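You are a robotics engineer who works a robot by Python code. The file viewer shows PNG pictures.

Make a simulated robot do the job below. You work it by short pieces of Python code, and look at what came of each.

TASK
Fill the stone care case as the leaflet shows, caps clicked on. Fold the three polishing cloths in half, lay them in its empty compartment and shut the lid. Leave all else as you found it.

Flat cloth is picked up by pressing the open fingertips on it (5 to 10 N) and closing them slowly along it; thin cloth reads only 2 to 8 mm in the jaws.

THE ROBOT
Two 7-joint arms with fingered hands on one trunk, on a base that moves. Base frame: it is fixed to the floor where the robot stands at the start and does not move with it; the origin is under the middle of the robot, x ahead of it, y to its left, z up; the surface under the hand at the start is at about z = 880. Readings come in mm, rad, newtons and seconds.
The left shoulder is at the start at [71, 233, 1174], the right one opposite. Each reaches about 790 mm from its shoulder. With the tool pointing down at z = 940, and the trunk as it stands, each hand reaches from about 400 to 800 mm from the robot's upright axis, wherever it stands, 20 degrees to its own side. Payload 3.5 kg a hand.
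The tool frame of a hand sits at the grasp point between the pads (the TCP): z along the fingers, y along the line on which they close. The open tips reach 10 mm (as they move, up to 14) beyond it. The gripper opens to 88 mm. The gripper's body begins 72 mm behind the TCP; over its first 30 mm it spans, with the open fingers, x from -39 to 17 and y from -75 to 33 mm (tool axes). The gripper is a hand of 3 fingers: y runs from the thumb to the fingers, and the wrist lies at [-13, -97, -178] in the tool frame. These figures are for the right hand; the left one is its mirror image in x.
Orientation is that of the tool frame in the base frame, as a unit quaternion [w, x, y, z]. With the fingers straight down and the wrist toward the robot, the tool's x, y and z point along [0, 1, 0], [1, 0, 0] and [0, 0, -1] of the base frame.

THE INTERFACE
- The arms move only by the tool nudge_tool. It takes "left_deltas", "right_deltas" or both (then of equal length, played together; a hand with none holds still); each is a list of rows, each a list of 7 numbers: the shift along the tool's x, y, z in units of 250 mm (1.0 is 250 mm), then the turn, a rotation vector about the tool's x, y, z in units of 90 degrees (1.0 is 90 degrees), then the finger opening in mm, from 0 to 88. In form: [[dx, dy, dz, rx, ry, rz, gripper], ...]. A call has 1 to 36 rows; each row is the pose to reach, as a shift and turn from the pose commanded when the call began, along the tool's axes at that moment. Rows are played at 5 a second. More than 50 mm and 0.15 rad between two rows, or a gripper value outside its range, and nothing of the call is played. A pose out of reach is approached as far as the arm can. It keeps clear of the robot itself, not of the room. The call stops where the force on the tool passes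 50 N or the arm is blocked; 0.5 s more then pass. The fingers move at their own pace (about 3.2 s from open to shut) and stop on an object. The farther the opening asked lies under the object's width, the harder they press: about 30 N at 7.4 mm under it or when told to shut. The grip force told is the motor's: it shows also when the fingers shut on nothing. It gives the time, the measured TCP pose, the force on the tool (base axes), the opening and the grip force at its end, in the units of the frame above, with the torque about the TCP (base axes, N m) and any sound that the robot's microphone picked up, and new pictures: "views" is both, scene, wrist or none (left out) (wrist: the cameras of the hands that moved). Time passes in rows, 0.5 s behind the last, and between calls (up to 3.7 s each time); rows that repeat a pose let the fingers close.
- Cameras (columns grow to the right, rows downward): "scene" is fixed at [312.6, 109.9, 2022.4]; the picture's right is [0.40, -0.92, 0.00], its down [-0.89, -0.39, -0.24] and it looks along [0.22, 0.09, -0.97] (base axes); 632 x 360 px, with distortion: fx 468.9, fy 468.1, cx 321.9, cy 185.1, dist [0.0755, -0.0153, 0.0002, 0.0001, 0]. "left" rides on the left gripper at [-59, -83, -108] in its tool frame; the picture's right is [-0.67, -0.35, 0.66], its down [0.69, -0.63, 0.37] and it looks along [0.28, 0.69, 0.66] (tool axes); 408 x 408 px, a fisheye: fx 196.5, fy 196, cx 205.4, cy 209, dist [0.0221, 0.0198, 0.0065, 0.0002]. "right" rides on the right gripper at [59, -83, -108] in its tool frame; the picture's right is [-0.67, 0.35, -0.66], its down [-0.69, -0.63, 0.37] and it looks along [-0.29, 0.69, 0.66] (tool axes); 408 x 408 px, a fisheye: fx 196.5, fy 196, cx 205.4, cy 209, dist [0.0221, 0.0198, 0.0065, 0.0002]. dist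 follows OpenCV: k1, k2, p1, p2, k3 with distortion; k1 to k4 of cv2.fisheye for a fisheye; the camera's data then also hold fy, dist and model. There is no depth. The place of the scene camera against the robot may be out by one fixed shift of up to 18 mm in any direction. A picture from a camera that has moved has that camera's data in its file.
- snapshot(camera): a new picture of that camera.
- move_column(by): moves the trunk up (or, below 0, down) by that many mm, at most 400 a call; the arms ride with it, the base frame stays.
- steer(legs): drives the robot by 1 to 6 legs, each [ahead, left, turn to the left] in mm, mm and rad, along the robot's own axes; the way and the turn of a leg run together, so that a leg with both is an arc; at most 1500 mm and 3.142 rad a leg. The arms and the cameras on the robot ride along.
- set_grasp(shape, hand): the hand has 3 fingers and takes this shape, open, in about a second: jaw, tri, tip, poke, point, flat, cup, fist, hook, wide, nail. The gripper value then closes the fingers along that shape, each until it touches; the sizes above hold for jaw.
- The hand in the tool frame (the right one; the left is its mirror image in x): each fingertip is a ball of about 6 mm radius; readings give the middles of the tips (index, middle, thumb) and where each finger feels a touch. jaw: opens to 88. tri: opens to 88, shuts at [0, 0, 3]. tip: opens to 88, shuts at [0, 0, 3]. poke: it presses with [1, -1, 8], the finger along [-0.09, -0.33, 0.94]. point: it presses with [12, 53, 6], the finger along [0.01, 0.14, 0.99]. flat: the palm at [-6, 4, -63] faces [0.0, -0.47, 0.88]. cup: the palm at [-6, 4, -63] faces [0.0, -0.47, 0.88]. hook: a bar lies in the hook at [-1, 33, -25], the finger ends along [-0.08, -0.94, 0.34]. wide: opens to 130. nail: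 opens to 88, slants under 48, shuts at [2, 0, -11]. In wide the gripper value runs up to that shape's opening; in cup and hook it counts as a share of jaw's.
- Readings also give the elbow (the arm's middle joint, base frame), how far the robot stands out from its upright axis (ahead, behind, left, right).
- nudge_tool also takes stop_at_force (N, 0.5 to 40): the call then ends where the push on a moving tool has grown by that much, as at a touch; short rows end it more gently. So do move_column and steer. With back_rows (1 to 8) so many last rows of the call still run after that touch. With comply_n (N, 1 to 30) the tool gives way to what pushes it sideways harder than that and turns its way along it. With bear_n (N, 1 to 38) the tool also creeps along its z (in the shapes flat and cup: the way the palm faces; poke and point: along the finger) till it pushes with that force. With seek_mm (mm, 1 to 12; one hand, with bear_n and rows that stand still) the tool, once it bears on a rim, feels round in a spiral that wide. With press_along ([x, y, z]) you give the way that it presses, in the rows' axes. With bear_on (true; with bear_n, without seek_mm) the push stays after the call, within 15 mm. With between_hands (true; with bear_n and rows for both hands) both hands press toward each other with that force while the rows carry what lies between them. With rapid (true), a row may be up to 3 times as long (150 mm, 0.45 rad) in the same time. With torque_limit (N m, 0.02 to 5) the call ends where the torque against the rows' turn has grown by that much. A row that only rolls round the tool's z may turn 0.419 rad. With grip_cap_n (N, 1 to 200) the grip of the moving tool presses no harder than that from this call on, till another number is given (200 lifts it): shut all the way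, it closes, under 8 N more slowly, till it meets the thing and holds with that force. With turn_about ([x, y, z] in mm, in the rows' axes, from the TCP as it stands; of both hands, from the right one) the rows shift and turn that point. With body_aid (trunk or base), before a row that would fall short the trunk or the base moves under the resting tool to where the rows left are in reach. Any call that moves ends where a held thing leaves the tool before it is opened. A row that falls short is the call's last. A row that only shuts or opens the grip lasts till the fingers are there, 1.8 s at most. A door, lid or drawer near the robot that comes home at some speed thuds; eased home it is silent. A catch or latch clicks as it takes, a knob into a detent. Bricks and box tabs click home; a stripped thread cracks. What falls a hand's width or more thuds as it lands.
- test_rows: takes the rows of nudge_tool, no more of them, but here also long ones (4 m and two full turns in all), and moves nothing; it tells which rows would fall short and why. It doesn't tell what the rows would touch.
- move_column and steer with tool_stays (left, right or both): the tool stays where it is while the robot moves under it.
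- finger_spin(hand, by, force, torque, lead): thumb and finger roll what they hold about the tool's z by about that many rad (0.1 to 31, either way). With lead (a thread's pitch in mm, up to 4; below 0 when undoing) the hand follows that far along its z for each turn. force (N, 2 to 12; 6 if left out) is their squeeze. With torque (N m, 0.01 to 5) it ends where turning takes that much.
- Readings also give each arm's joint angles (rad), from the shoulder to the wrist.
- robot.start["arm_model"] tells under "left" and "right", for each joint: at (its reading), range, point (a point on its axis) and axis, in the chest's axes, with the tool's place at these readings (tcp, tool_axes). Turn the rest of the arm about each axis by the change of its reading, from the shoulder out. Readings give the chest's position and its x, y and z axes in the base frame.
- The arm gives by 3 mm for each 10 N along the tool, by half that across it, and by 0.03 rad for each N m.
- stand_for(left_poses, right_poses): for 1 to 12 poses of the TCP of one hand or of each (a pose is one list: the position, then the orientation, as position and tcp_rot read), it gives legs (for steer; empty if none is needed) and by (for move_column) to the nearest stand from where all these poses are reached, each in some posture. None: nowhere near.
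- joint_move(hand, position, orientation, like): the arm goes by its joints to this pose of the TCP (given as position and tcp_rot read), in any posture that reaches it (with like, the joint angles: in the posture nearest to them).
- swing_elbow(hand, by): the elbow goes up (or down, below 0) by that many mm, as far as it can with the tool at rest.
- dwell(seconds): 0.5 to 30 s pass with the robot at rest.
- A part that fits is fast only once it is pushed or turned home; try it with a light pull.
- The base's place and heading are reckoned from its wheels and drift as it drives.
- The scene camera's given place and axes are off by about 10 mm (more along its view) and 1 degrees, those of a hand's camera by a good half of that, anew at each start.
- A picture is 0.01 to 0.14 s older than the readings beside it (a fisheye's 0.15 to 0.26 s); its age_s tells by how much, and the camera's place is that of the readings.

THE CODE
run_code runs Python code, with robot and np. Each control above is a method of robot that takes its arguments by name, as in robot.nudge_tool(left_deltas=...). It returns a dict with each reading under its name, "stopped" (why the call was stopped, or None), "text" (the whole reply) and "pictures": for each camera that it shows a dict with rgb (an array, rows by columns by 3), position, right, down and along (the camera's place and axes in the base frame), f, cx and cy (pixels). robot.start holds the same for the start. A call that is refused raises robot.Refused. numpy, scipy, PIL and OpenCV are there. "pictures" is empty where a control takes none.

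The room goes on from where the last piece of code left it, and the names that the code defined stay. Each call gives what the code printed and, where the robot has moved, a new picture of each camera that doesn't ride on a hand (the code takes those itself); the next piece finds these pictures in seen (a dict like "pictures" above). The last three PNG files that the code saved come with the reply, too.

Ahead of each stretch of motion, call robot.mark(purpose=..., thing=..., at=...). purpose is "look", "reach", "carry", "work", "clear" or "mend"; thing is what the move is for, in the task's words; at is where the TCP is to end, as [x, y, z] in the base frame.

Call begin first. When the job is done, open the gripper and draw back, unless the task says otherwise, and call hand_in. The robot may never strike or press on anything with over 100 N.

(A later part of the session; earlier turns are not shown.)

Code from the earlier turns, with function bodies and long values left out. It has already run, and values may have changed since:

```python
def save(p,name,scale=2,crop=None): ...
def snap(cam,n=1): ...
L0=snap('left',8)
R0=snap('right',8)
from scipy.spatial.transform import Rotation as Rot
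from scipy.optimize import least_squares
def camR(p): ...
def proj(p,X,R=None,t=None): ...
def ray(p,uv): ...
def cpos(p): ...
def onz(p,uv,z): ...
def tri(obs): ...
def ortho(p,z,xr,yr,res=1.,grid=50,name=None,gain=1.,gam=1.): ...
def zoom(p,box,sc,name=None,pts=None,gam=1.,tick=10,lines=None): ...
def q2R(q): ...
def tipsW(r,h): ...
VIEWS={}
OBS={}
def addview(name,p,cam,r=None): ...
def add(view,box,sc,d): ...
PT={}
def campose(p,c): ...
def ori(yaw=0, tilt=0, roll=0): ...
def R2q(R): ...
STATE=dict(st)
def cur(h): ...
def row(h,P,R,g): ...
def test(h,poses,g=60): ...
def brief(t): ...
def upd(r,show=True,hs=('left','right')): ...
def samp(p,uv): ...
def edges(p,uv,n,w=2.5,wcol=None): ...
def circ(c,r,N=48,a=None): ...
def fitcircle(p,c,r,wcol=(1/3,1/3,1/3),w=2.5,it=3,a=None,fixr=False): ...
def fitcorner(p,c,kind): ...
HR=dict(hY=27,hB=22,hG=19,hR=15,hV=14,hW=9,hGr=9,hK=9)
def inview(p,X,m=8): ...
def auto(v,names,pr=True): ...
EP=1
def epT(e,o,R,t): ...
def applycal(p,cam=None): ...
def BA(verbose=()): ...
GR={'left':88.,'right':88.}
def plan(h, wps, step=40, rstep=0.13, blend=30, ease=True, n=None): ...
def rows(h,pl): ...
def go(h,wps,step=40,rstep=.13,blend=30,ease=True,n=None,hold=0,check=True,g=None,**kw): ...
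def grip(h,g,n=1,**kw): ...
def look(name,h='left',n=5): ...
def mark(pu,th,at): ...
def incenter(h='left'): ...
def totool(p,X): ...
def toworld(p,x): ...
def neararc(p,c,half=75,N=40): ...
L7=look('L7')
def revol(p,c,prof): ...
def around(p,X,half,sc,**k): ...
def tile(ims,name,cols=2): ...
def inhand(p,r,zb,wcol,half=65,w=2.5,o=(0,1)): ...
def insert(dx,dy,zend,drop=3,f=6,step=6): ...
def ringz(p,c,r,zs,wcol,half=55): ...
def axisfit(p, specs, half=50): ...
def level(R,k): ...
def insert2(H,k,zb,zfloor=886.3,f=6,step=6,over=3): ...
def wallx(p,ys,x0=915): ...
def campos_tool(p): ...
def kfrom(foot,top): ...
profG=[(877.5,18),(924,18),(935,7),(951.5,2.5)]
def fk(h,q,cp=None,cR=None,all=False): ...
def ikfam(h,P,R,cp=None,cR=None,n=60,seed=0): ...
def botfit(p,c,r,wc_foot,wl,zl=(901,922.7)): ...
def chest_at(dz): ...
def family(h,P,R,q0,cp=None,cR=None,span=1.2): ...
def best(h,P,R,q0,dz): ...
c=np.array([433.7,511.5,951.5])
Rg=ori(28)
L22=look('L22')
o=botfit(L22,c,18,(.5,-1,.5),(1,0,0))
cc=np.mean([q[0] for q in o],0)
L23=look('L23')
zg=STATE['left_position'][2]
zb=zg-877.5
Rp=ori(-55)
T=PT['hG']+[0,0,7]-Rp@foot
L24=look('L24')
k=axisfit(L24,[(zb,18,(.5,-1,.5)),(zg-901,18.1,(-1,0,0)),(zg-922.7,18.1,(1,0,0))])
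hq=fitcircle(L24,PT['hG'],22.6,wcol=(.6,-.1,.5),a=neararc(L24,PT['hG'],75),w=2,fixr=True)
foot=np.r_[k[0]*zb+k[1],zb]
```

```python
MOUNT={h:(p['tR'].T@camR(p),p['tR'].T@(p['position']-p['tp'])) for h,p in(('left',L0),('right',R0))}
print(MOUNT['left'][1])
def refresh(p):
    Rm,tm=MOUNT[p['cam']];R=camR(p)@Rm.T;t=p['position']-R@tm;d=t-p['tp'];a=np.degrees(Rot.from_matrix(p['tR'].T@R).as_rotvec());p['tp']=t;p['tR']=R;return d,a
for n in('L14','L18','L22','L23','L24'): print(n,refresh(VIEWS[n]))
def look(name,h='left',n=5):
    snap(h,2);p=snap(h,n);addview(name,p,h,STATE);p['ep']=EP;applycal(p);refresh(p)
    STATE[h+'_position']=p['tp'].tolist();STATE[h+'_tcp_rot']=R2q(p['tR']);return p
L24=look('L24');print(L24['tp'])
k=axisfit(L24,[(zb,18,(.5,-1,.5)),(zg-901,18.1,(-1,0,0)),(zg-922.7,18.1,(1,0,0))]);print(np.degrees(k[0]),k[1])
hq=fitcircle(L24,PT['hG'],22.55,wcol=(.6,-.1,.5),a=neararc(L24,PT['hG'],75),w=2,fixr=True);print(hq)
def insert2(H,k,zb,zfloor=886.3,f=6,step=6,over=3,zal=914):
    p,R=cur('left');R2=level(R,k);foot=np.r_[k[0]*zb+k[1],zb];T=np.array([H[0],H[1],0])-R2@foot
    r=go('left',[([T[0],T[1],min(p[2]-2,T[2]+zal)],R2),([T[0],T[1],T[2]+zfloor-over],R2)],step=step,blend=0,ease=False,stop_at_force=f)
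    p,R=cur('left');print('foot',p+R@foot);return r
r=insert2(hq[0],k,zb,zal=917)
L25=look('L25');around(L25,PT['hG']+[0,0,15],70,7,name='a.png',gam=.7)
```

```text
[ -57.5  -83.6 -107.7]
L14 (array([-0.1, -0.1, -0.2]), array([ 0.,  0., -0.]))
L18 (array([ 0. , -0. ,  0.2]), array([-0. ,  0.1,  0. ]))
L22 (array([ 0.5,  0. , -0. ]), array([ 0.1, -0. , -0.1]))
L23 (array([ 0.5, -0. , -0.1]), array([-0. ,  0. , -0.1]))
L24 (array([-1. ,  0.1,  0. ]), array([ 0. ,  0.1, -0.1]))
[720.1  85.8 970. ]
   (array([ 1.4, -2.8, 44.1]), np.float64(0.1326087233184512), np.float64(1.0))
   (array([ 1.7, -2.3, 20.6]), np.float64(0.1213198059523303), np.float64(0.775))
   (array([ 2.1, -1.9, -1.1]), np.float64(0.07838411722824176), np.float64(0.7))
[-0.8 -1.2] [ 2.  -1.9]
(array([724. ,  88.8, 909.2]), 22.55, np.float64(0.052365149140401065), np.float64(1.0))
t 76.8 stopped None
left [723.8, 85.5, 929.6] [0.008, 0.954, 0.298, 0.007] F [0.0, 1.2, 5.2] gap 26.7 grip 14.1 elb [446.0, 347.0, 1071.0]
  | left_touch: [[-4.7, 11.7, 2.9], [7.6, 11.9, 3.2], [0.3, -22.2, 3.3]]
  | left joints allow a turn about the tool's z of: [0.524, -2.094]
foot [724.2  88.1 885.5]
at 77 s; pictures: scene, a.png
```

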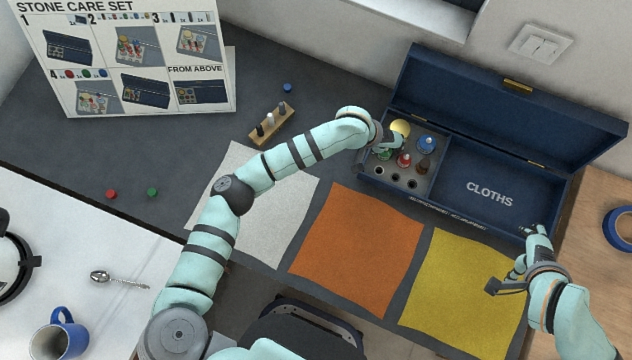

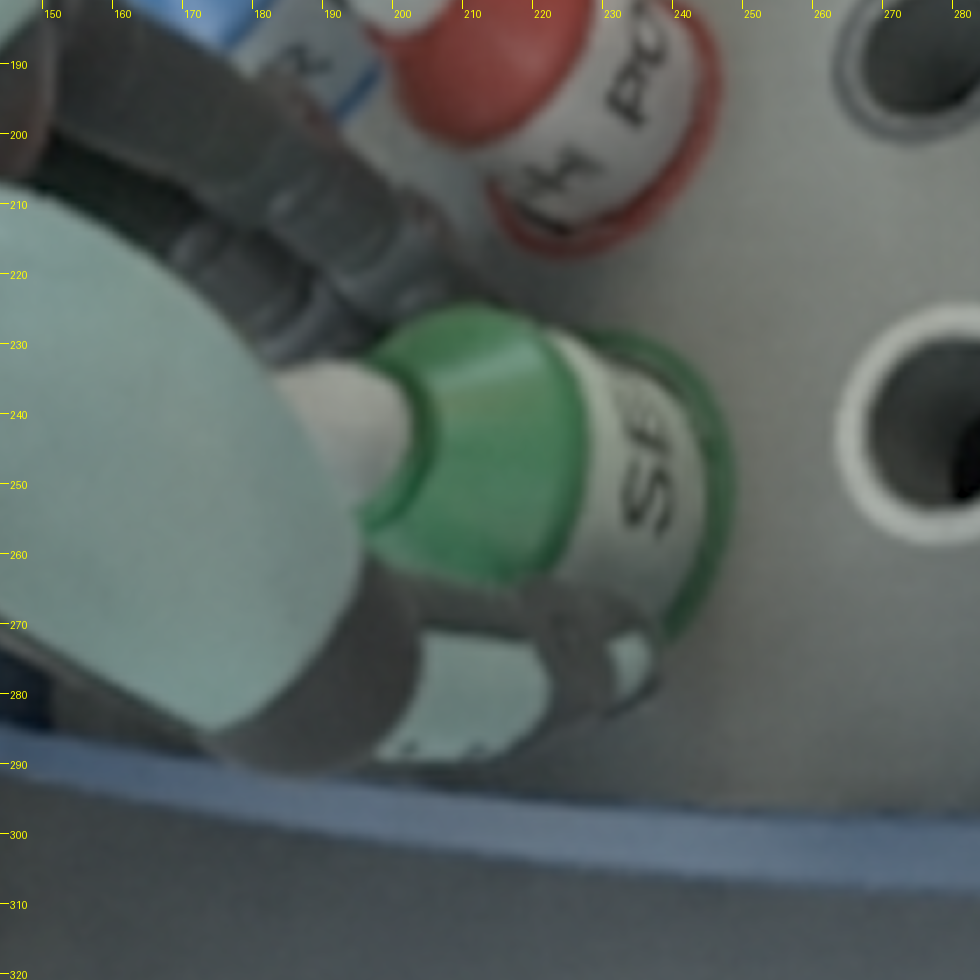

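```python
c=PT['sK'].copy();print(c);Rg=ori(35)
print(brief(test('left',[([723,86,1005],Rp),([c[0],c[1],1010],Rg),([c[0],c[1],943],Rg),([c[0],c[1],1035],Rg),([676,-4,1035],ori(25)),([676,-4,946],ori(25))])))
mark('clear','green bottle',[724,86,1000])
grip('left',42)
p,R=cur('left')
mark('reach','black stick',[c[0],c[1],943])
go('left',[([p[0],p[1],1003],R,42),([c[0]+6,c[1]-25,1015],Rg,32),([c[0],c[1],976],Rg,32)],blend=35)
L26=look('L26')
profS=[(897.7,7.7),(945,7.7),(950,5)]
tile([around(L26,[c[0],c[1],925],45,9,gam=.6,lines=revol(L26,c,profS)),zoom(L26,(110,130,310,330),4,gam=.7,tick=20,pts=proj(L26,np.array(list(PT.values()))))],'a.png')
```

```text
[650.6 398.3 950.2]
every row is in reach
t 79.1 stopped None
left [724.6, 84.7, 930.0] [0.007, 0.954, 0.298, 0.007] F [-0.3, 0.8, -0.1] gap 42.0 grip 0.1 elb [446.0, 347.0, 1071.0]
  | left_mean force: [-0.33, 0.82, 0.12]
  | right_mean force: [-1.46, -2.4, 0.34]
  | left joints allow a turn about the tool's z of: [0.524, -2.094]
  tips [[-5.6, 26.6, 2.4], [9.7, 27.3, 3.4], [0.1, -27.5, 3.1]]
t 83.7 stopped None
left [650.3, 399.2, 972.6] [0.001, 0.46, 0.888, 0.0] F [-0.5, 0.2, 0.7] gap 32.8 grip 0.2 elb [344.0, 542.0, 1141.0]
  | left joints allow a turn about the tool's z of: [2.618, -0.698]
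at 84 s; pictures: scene, a.png
```

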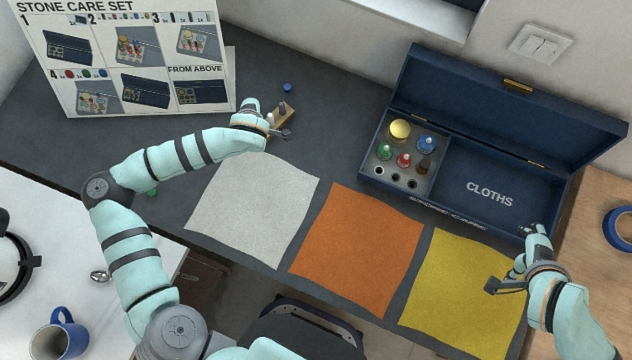

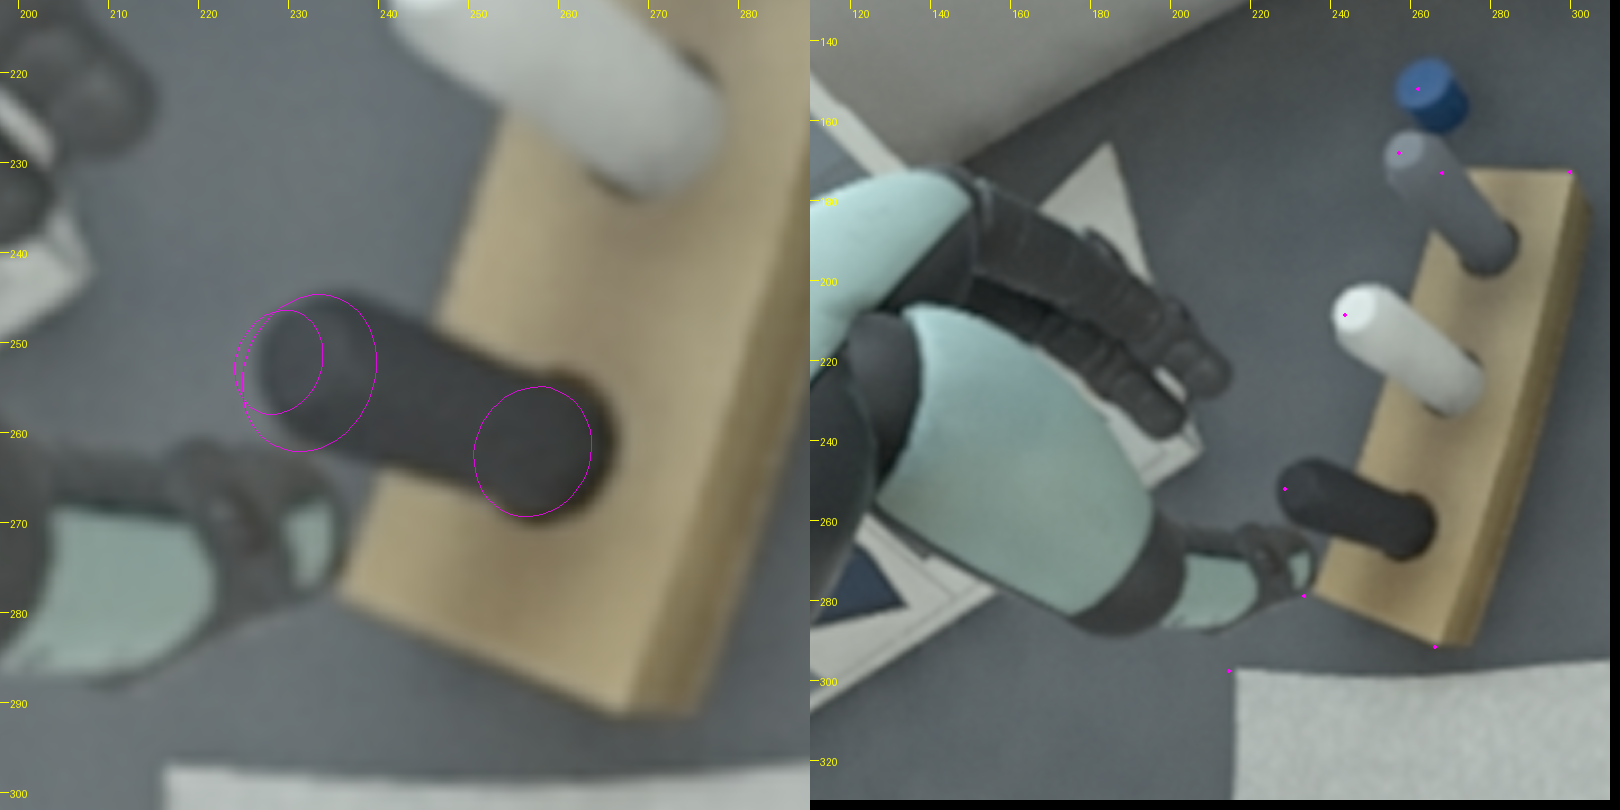

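```python
for n,uv in dict(sK=(230.7,252.2),sW=(245.5,208),sGr=(258.5,168),capB=(263.5,150.5),blk1=(301.2,172.8),blk2=(267.1,291.6),blk3=(235,278.4),wFL=(216.1,297)).items(): OBS[('L26',n)]=np.array(uv)
OBS[('L20','capR')]=np.array([(1141-816)/2,614/2]);OBS[('L22','capR')]=np.array([(1136-816)/2,643/2])
BA(['sK','sW','sGr','capB','capR','capG','blk1','hK','hGr','hW'])
c=onz(L26,OBS[('L26','sK')],PT['sK'][2]);print(c)
T=c-Rg@np.array([1.2,-1,0])
go('left',[([T[0],T[1],942],Rg,30)],step=20)
grip('left',0,2,grip_cap_n=10);L27=look('L27');print(incenter())
around(L27,[c[0],c[1],925],45,10,name='a.png',gam=.5,lines=revol(L27,c,profS))
```

```text
scene [1.07, 1.04, -0.18] [ 7.6  5.  -8.2] sd [0.19, 0.18, 0.12] [3.5 3.6 1.8]
left [-0.06, 0.06, -0.13] [-2.1 -1.  -1.3] sd [0.11, 0.11, 0.09] [1.2 0.7 1.3]
right [-0.12, 0.36, -0.36] [-1.8  0.  -1.3] sd [0.14, 0.16, 0.12] [1.5 1.3 1.5]
epochs {0: ([-2.8, -0.4], np.float64(-0.07))} view errs max 0.13 0.9
blk1 [743.4 344.1 897.6] sd [0.8 0.8 2. ] 7 {'R0': [-0.1, 1.0], 'L2': [-0.2, -0.9]}
cFLt [645.3 129.2 933.2] sd [0.7 0.7 2. ] 6 {'R2': [-0.9, 0.5]}
capB [797.7 391.5 893.4] sd [0.9 0.8 2. ] 8 {'L12': [0.2, -1.5]}
capG [403.8 575.9 893.3] sd [1.4 1.7 2.1] 2 {}
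capR [361.9 662.6 893.3] sd [1.  1.6 2.1] 4 {'S0': [0.8, -0.5]}
hGr [677.1  40.3 909.3] sd [0.6 0.6 1.8] 12 {}
hK [677.3  -3.7 909.5] sd [0.6 0.6 1.8] 11 {'L0': [0.9, -0.4]}
hW [677.1  84.4 909.4] sd [0.6 0.6 1.8] 12 {}
lidL [ 874.3  130.3 1123.8] sd [2.3 1.3 2. ] 4 {'S0': [-0.5, -1.6], 'L0': [0.5, 1.4], 'L2': [1.1, -1.0]}
lidR [ 872.5 -341.6 1123.8] sd [2.  1.6 2.1] 3 {'L0': [-0.3, -1.1]}
sGr [725.6 371.5 949.9] sd [0.8 0.9 1.9] 5 {}
sK [650.  398.  949.9] sd [0.8 1.  1.9] 3 {}
sW [687.6 385.2 950. ] sd [0.8 0.9 1.9] 4 {'L3': [1.0, -0.1]}
tipB [824.5 226.7 951.5] sd [1.1 0.9 2. ] 8 {'S0': [0.1, -0.9]}
tipR [807.  307.1 951.1] sd [1.  1.2 2.1] 6 {'L8': [-0.9, -0.4]}
yNL [354.3 -93.9 878.1] sd [0.8 0.8 1.9] 3 {'R0': [-0.4, -0.9]}
[649.8 397.9 949.9]
t 84.8 stopped None
left [650.4, 397.3, 942.6] [0.0, 0.464, 0.886, 0.001] F [-0.7, -1.0, 2.6] gap 30.9 grip 0.0 elb [343.0, 541.0, 1126.0]
  | left joints allow a turn about the tool's z of: [2.793, -0.698]
t 86.9 stopped None
left [650.4, 397.3, 942.7] [0.0, 0.464, 0.886, 0.001] F [-0.7, -1.0, 2.7] gap 5.9 grip 8.0 elb [343.0, 541.0, 1126.0]
  | left_mean force: [-0.68, -0.97, 2.85]
  | left_touch: [[-4.1, 6.0, 3.9], [6.0, 4.9, 3.0], [0.4, -7.8, 3.0]]
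  | right_mean force: [-0.97, -2.5, -0.91]
  | left joints allow a turn about the tool's z of: [2.793, -0.698]
  tips [[-6.3, 9.1, 3.3], [9.7, 9.4, 3.2], [0.8, -12.4, 3.0]]
(array([ 1.9, -0.1]), np.float64(12.32460424419165))
at 87 s; pictures: scene, a.png
```

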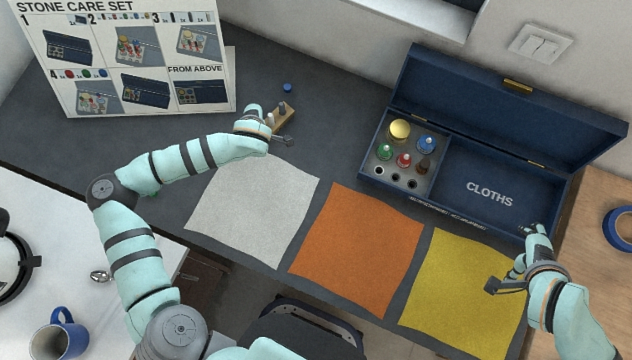

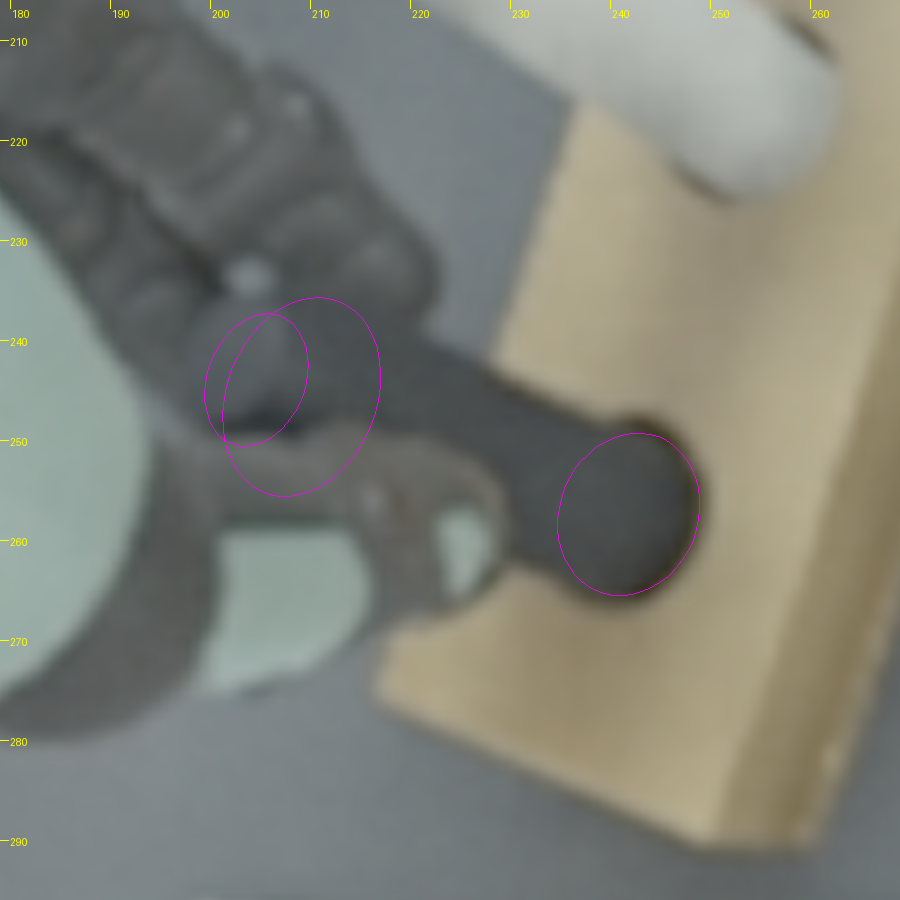

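```python
def go2(h,parts,**kw):
    # several planned stretches played as one call: parts = [(wps,opts),...]
    p0=(STATE[h+'_position'],STATE[h+'_tcp_rot']);g0=GR[h];pl=[]
    for wps,o in parts:
        q=plan(h,wps,**o);pl+=q;STATE[h+'_position']=q[-1][0].tolist();STATE[h+'_tcp_rot']=R2q(q[-1][1]);GR[h]=q[-1][2]
    STATE[h+'_position'],STATE[h+'_tcp_rot']=p0;GR[h]=g0;rw=rows(h,pl)
    t=robot.test_rows(**{h+'_deltas':rw})['text']
    if not t.startswith('every row'): print('NOT RUN:',t);return None
    r=robot.nudge_tool(**{h+'_deltas':rw},**kw);GR[h]=pl[-1][2];upd(r,hs=(h,));return r
Rp=ori(25);p,R=cur('left');T=PT['hK']-Rp@np.array([1.2,-.5,0])
mark('carry','black stick',[T[0],T[1],947])
go2('left',[([(p+[0,0,27],R)],dict(step=9,ease=False)),([(p+[0,0,80],R),([T[0]-2,T[1]+8,1022],Rp),([T[0],T[1],983],Rp)],dict(blend=28))])
L28=look('L28');print(incenter())
auto('L28',['hW','hGr'])
tile([around(L28,PT['hK']+[0,0,35],45,10,gam=.6,lines=[proj(L28,circ(PT['hK'],8.7,64))]),zoom(L26,(195,205,285,295),10,gam=.6)],'a.png')
```

```text
t 91.2 stopped None
left [676.8, -6.3, 984.2] [-0.003, 0.538, 0.843, -0.002] F [-0.7, -0.6, -1.2] gap 4.4 grip 9.3 elb [454.0, 224.0, 1152.0]
  | left_touch: [[-4.8, 6.9, 3.6], [5.8, 5.9, 2.7], [0.5, -7.6, 2.3]]
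  | left joints allow a turn about the tool's z of: [2.094, -0.349]
(array([1. , 0.1]), np.float64(11.571945073116455))
L28 hW:X hGr:[0.6 1.7] r8.7 e0.10
at 91 s; pictures: scene, a.png
```

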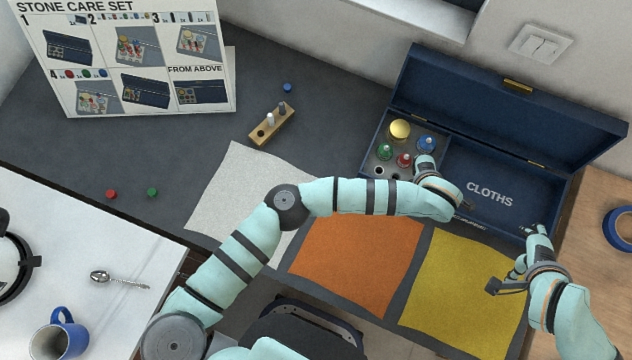

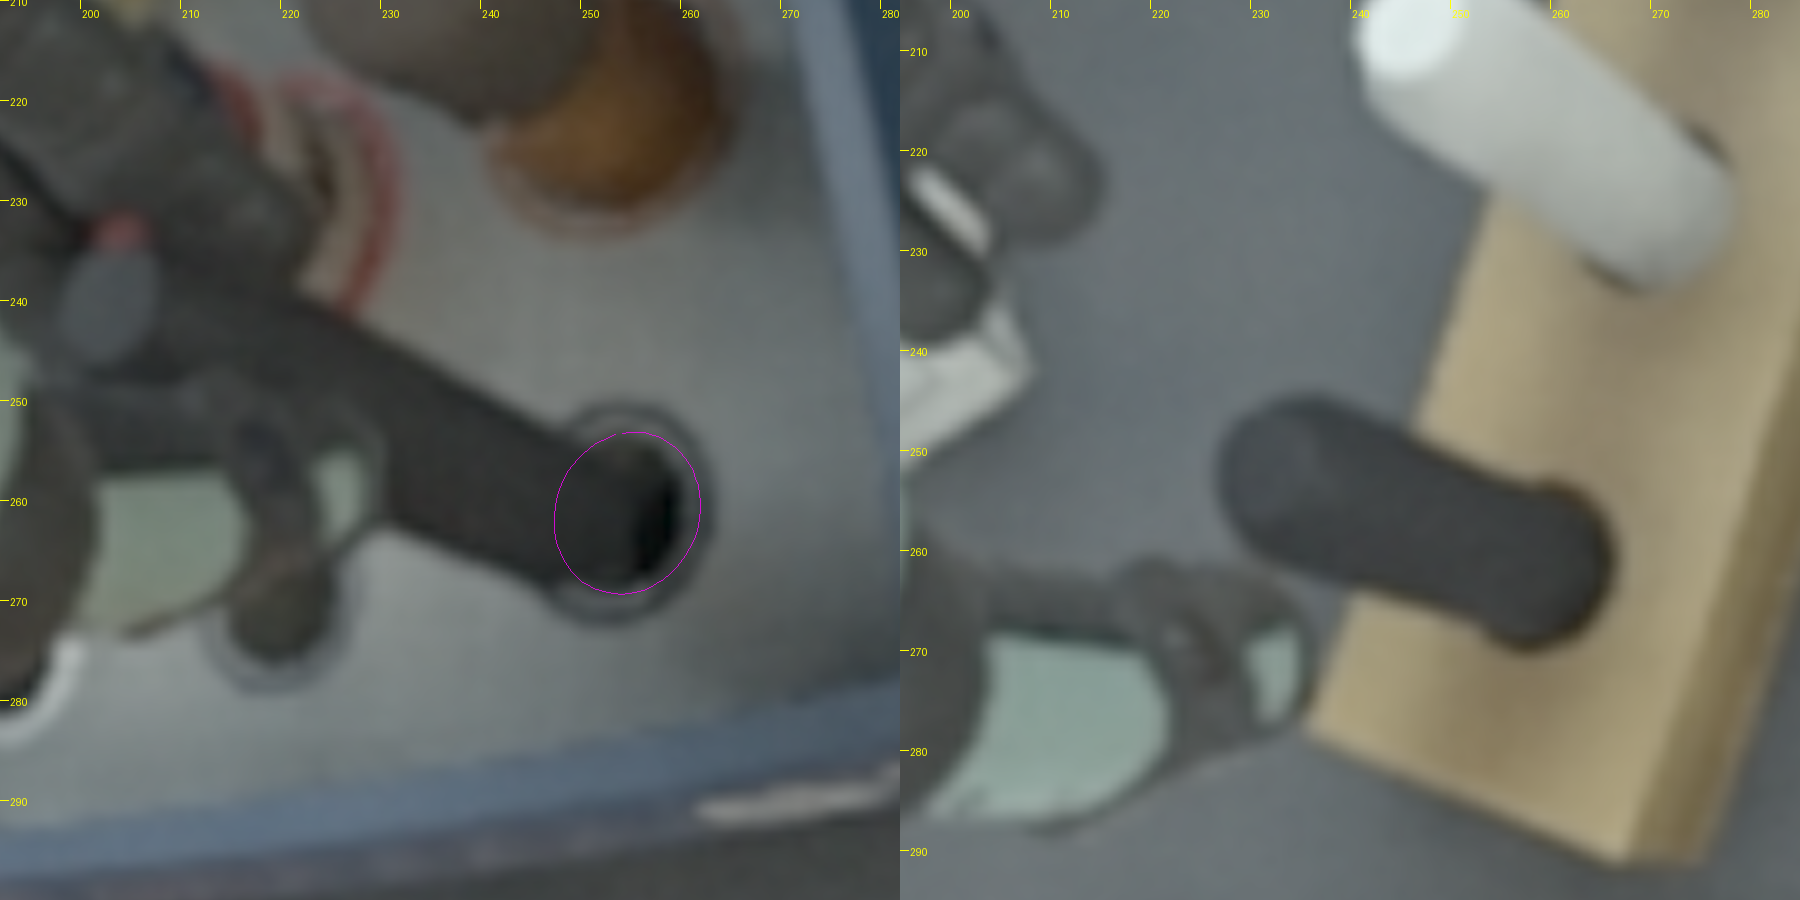

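```python
R3=look('R3','right',10)
def sil(p,A,B,r,ts):
    # silhouette points of the cylinder from A (top) to B (foot), both sides
    ax=(B-A)/np.linalg.norm(B-A);out=[]
    for sg,tt in zip((1,-1),ts):
        X=A+np.outer(tt,B-A);v=X-cpos(p);v-=np.outer(v@ax,ax);d=np.linalg.norm(v,axis=1)[:,None];v/=d;n=np.cross(ax,v)*sg
        out.append(X+r*(n*np.sqrt(1-(r/d)**2)-v*r/d))
    return out
def stickfit(p,A,B,r,ts,w=3,wcol=None):
    # lateral offset (normal to the viewing plane) at top and foot, and radius
    A=A.copy();B=B.copy()
    for it in range(3):
        nrm=np.cross(B-A,(A+B)/2-cpos(p));nrm/=np.linalg.norm(nrm)
        S=sil(p,A,B,r,ts);E=[]
        for X,sg in zip(S,(1,-1)):
            uv=proj(p,X);t=proj(p,X+(B-A)*.01)-uv;n=np.stack([t[:,1],-t[:,0]],1);n/=np.linalg.norm(n,axis=1)[:,None];n*=np.sign(((proj(p,X+sg*nrm)-uv)*n).sum(1))[:,None]
            e,m,ok=edges(p,uv,n,w if it==0 else 1.5,wcol);E.append((e,n,ok))
        def f(x): return np.concatenate([((proj(p,X)-e)*n).sum(1)[ok] for X,(e,n,ok) in zip(sil(p,A+x[0]*nrm,B+x[1]*nrm,x[2],ts),E)]+[[(x[2]-r)*.3]])
        s=least_squares(f,[0,0,r],loss='cauchy',f_scale=.3);A+=s.x[0]*nrm;B+=s.x[1]*nrm;r=s.x[2]
    return A,B,r,np.median(np.abs(s.fun))
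A=onz(L28,(203,240.3),L28['tp'][2]+7.3);B=A-[0,0,68];print('top',A,totool(L28,A))
A1,B1,r1,e=stickfit(L28,A,B,7.7,(np.linspace(.35,.85,14),np.linspace(.5,.85,10)),wcol=(1/3,)*3);print(A1,B1,r1,e,totool(L28,A1),totool(L28,B1))
hq=fitcircle(L28,PT['hK']+[.6,1.5,0],12.3,a=neararc(L28,PT['hK'],100),w=2,fixr=True);print('hole',hq)
def stl(p,A,B,r): return [proj(p,X) for X in sil(p,A,B,r,(np.linspace(0,1,5),)*2)]+[proj(p,circ(A,5,40)),proj(p,circ(B,r,40))]
tile([around(L28,PT['hK']+[0,0,35],45,10,gam=.45,lines=stl(L28,A1,B1,r1)),around(R3,PT['hK']+[0,0,35],30,15,gam=.6,lines=stl(R3,A1,B1,r1)+[proj(R3,circ(PT[n],HR[n],40)) for n in('hK','hGr','hW')])],'a.png')
```

```text
top [679.7  -3.9 991.4] [ 1.1  3.1 -7.3]
[681.9  -5.2 991.4] [677.8  -2.8 923.4] 5.432461481532953 0.06472497060885105 [-1.   4.5 -7.3] [ 2.7  2.3 60.7]
hole (array([677.6,  -2. , 909.5]), 12.3, np.float64(0.07911999514205126), np.float64(1.0))
at 91 s; pictures: a.png
```

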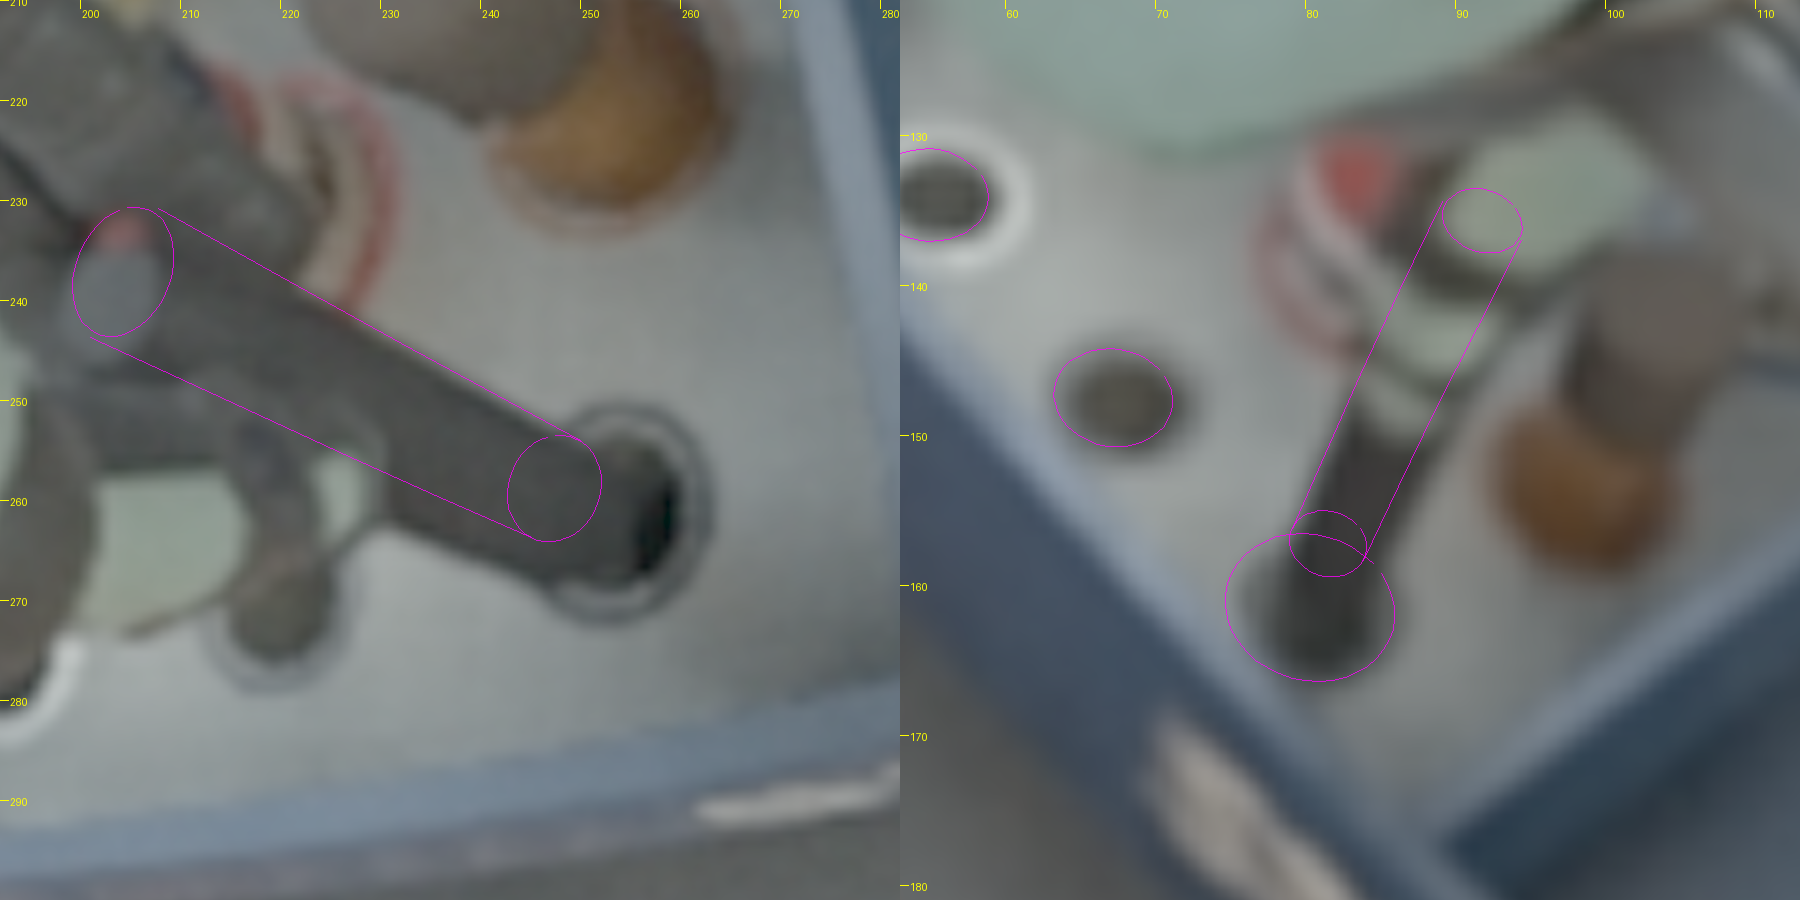

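```python
def sidefit(p,A,B,r,tsU,tsL,w=2.5,wcol=(1/3,)*3):
    S=sil(p,A,B,r,(np.array([.5]),)*2);up0=proj(p,S[0])[0,1]<proj(p,S[1])[0,1]
    return stickfit(p,A,B,r,(tsU,tsL) if up0 else (tsL,tsU),w,wcol)
for L in(66,69,72):
    B=onz(L28,(249,261),A[2]-L)
    A1,B1,r1,e=sidefit(L28,A,B,7.7,np.linspace(.42,.85,14),np.linspace(.6,.85,10))
    ax=neararc(L28,B1,35,12);q=fitcircle(L28,B1,r1,wcol=(-1/3,)*3,a=ax,w=2.5,fixr=True)
    print(L,A1,B1,round(r1,2),round(e,2),totool(L28,A1),totool(L28,B1),'end',q and totool(L28,q[0]))
B=onz(L28,(249,261),A[2]-69);A1,B1,r1,e=sidefit(L28,A,B,7.7,np.linspace(.42,.85,14),np.linspace(.6,.85,10))
im=zoom(L28,(235,240,275,280),22,gam=.35,lines=stl(L28,A1,B1,r1),tick=5)
tile([im,around(R3,PT['hK']+[0,0,35],30,15,gam=.6,lines=stl(R3,A1,B1,r1)+[proj(R3,circ(PT[n],HR[n],40)) for n in('hK','hGr','hW')])],'a.png')
```

```text
66 [679.9  -4.  991.4] [673.7  -4.8 925.5] 7.6 0.08 [ 0.9  3.2 -7.3] [ 2.6 -2.3 58.7] end [ 3.5 -3.6 58.7]
69 [679.8  -3.9 991.4] [674.6  -3.2 922.5] 7.7 0.06 [ 1.   3.2 -7.3] [ 3.7 -0.8 61.7] end [ 4.5 -2.2 61.7]
72 [679.7  -3.9 991.4] [675.4  -1.7 919.5] 7.8 0.07 [ 1.1  3.1 -7.3] [ 4.7  0.6 64.7] end [ 5.6 -0.8 64.7]
at 91 s; pictures: a.png
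```

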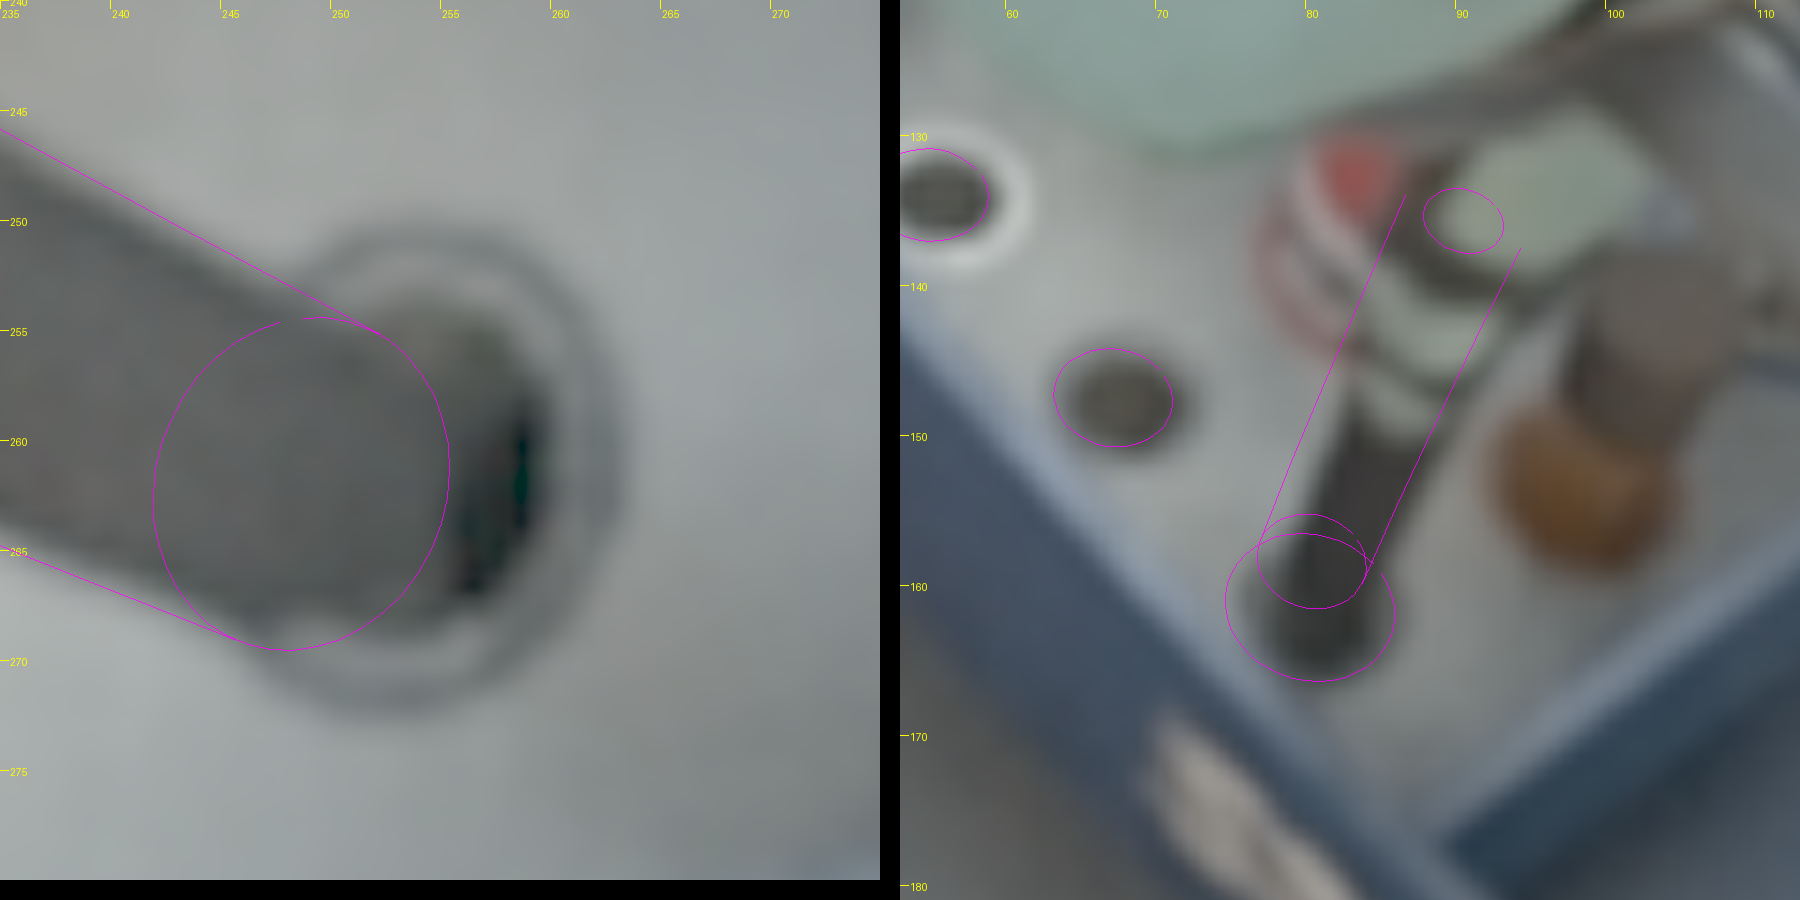

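```python
foot=totool(L28,B1);top=totool(L28,A1);k=kfrom(foot,top)
r=insert2(hq[0],k,foot[2],f=5,step=5,zal=916)
L29=look('L29');around(L29,PT['hK']+[0,0,20],50,9,name='a.png',gam=.55)
```

```text
t 93.5 stopped stopped in row 8 (left hand): the force on the tool changed by as much as was asked; the commanded pose now lies on the row's line, as far along as the tool got
left [676.0, -3.9, 947.5] [0.034, 0.537, 0.842, 0.015] F [-0.3, -1.5, 2.3] gap 4.6 grip 10.0 elb [455.0, 236.0, 1128.0]
  | left_touch: [[-4.3, 7.9, 3.7], [6.1, 6.5, 2.7], [-0.6, -8.4, 3.6]]
  | left joints allow a turn about the tool's z of: [2.269, -0.524]
  | stopped in row 8 (left hand): the force on the tool changed by as much as was asked; the commanded pose now lies on the row's line, as far along as the tool got
foot [678.2  -1.6 885.8]
at 94 s; pictures: scene, a.png
```

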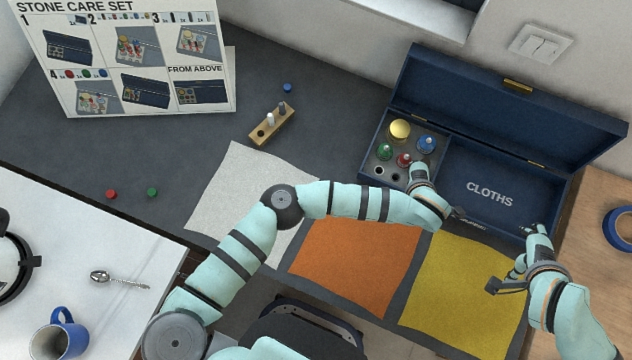

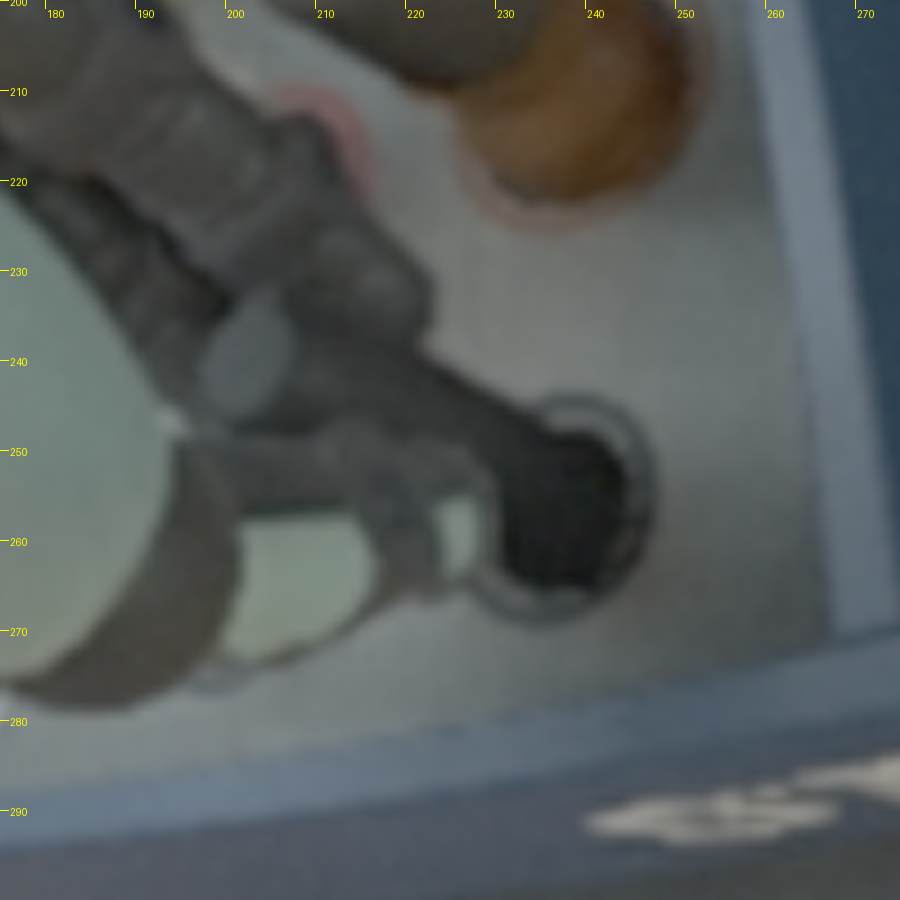

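```python
def fetch_stick(key,name,prev,nm):
    c=PT[key].copy()
    p,R=cur('left');mark('clear',prev,[p[0],p[1],1000])
    grip('left',23)
    mark('reach',name,[c[0],c[1],942])
    go('left',[([p[0],p[1],1000],R,23),([c[0]-2,c[1]-25,1008],Rg,30),([c[0],c[1],975],Rg,30)],blend=30)
    L=look(nm);return L,c
Rg=ori(35)
L30,c=fetch_stick('sGr','grey stick','black stick','L30')
q=fitcircle(L30,c,4.6,wcol=(-1/3,)*3,w=2.5);print(q,c)
around(L30,[c[0],c[1],925],45,10,name='a.png',gam=.7,lines=revol(L30,c,profS))
```

```text
t 95.6 stopped None
left [675.0, -2.7, 947.6] [0.034, 0.537, 0.842, 0.015] F [-0.4, -1.7, 0.8] gap 19.7 grip 0.0 elb [455.0, 237.0, 1128.0]
  | left_mean force: [-0.29, -1.4, 1.39]
  | right_mean force: [-1.35, -2.71, -1.26]
  | left joints allow a turn about the tool's z of: [2.269, -0.524]
  tips [[-6.4, 17.7, 4.0], [9.8, 17.5, 4.3], [-0.5, -18.4, 3.3]]
t 99.5 stopped None
left [726.7, 371.5, 974.7] [-0.001, 0.463, 0.886, 0.0] F [0.2, -1.0, 0.1] gap 25.2 grip 0.1 elb [399.0, 487.0, 1135.0]
  | left joints allow a turn about the tool's z of: [1.92, -1.222]
(array([726.5, 371.6, 949.9]), np.float64(5.149215316777812), np.float64(0.17110665531427066), np.float64(0.8541666666666666)) [725.6 371.5 949.9]
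at 100 s; pictures: scene, a.png
```

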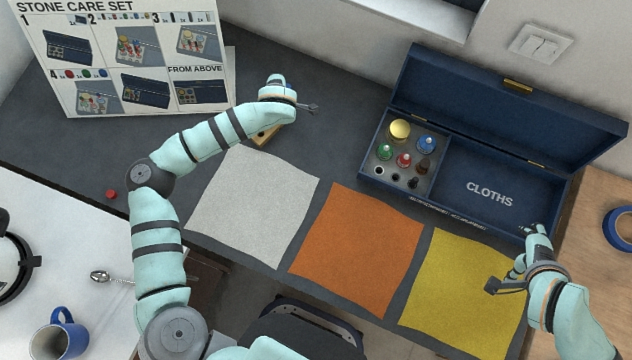

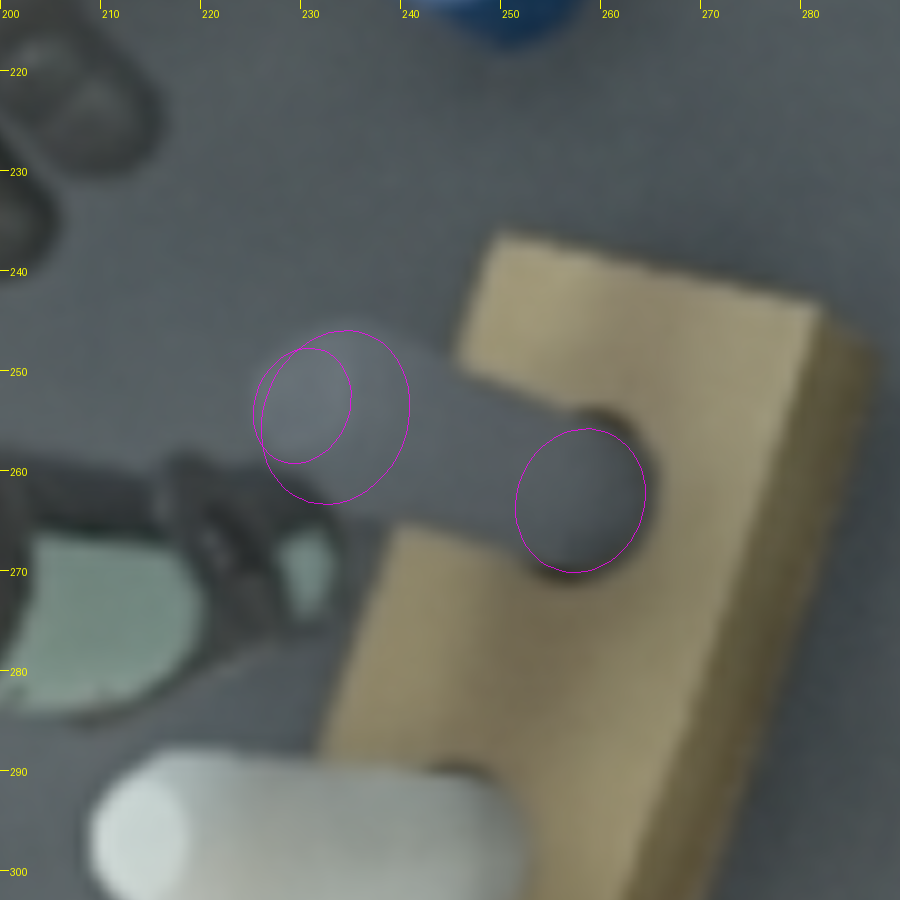

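```python
def take_stick(c,hole,name,nm):
    global Rp
    T=c-Rg@np.array([1.5,0,0])
    go('left',[([T[0],T[1],942],Rg,30)],step=20)
    r=grip('left',0,2,grip_cap_n=10)
    if r['left_finger_gap']<2 or '-' in str(r.get('left_touch',['-'])).replace('-0','').replace('-1','').replace('-2','').replace('-3','').replace('-4','').replace('-5','').replace('-6','').replace('-7','').replace('-8','').replace('-9',''): print('CHECK GRIP');return None
    Lg=look(nm+'g');Rp=ori(25);p,R=cur('left');T=PT[hole]-Rp@np.array([2,-.5,0])
    mark('carry',name,[T[0],T[1],947])
    go2('left',[([(p+[0,0,27],R)],dict(step=9,ease=False)),([(p+[0,0,88],R),([T[0]-2,T[1]+8,1030],Rp),([T[0],T[1],981],Rp)],dict(blend=22))])
    return Lg,look(nm)
c=np.array([726.1,371.5,949.9])
L31g,L31=take_stick(c,'hGr','grey stick','L31');print(incenter())
tile([around(L31,PT['hGr']+[0,0,35],45,10,gam=.6,lines=[proj(L31,circ(PT['hGr'],8.7,64))]),around(L31g,[c[0],c[1],925],45,10,gam=.6)],'a.png')
```

```text
t 100.8 stopped None
left [726.0, 369.6, 941.8] [0.0, 0.461, 0.887, -0.002] F [-1.6, -1.4, 0.0] gap 25.2 grip 0.0 elb [398.0, 486.0, 1119.0]
  | left joints allow a turn about the tool's z of: [1.92, -1.222]
t 102.5 stopped None
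left [726.0, 369.7, 941.9] [0.0, 0.461, 0.887, -0.001] F [-1.5, -1.0, 0.3] gap 9.4 grip 8.0 elb [398.0, 486.0, 1119.0]
  | left_mean force: [-1.54, -1.21, 0.22]
  | left_touch: [[-2.6, 6.7, 3.3], [6.6, 8.1, 2.9], [1.2, -6.7, 3.0]]
  | right_mean force: [-1.79, -2.32, -0.24]
  | left joints allow a turn about the tool's z of: [1.92, -1.222]
  tips [[-5.5, 9.8, 2.7], [9.3, 10.8, 2.7], [0.7, -10.9, 1.6]]
t 106.7 stopped None
left [676.9, 39.3, 981.9] [0.001, 0.538, 0.843, -0.001] F [-0.7, -0.8, -0.2] gap 9.0 grip 10.0 elb [463.0, 275.0, 1150.0]
  | left_touch: [[-2.5, 7.3, 3.0], [7.8, 7.5, 2.7], [0.7, -7.2, 2.4]]
  | left joints allow a turn about the tool's z of: [2.269, -0.698]
(array([2.5, 0.9]), np.float64(11.96883254609037))
at 107 s; pictures: scene, a.png
```

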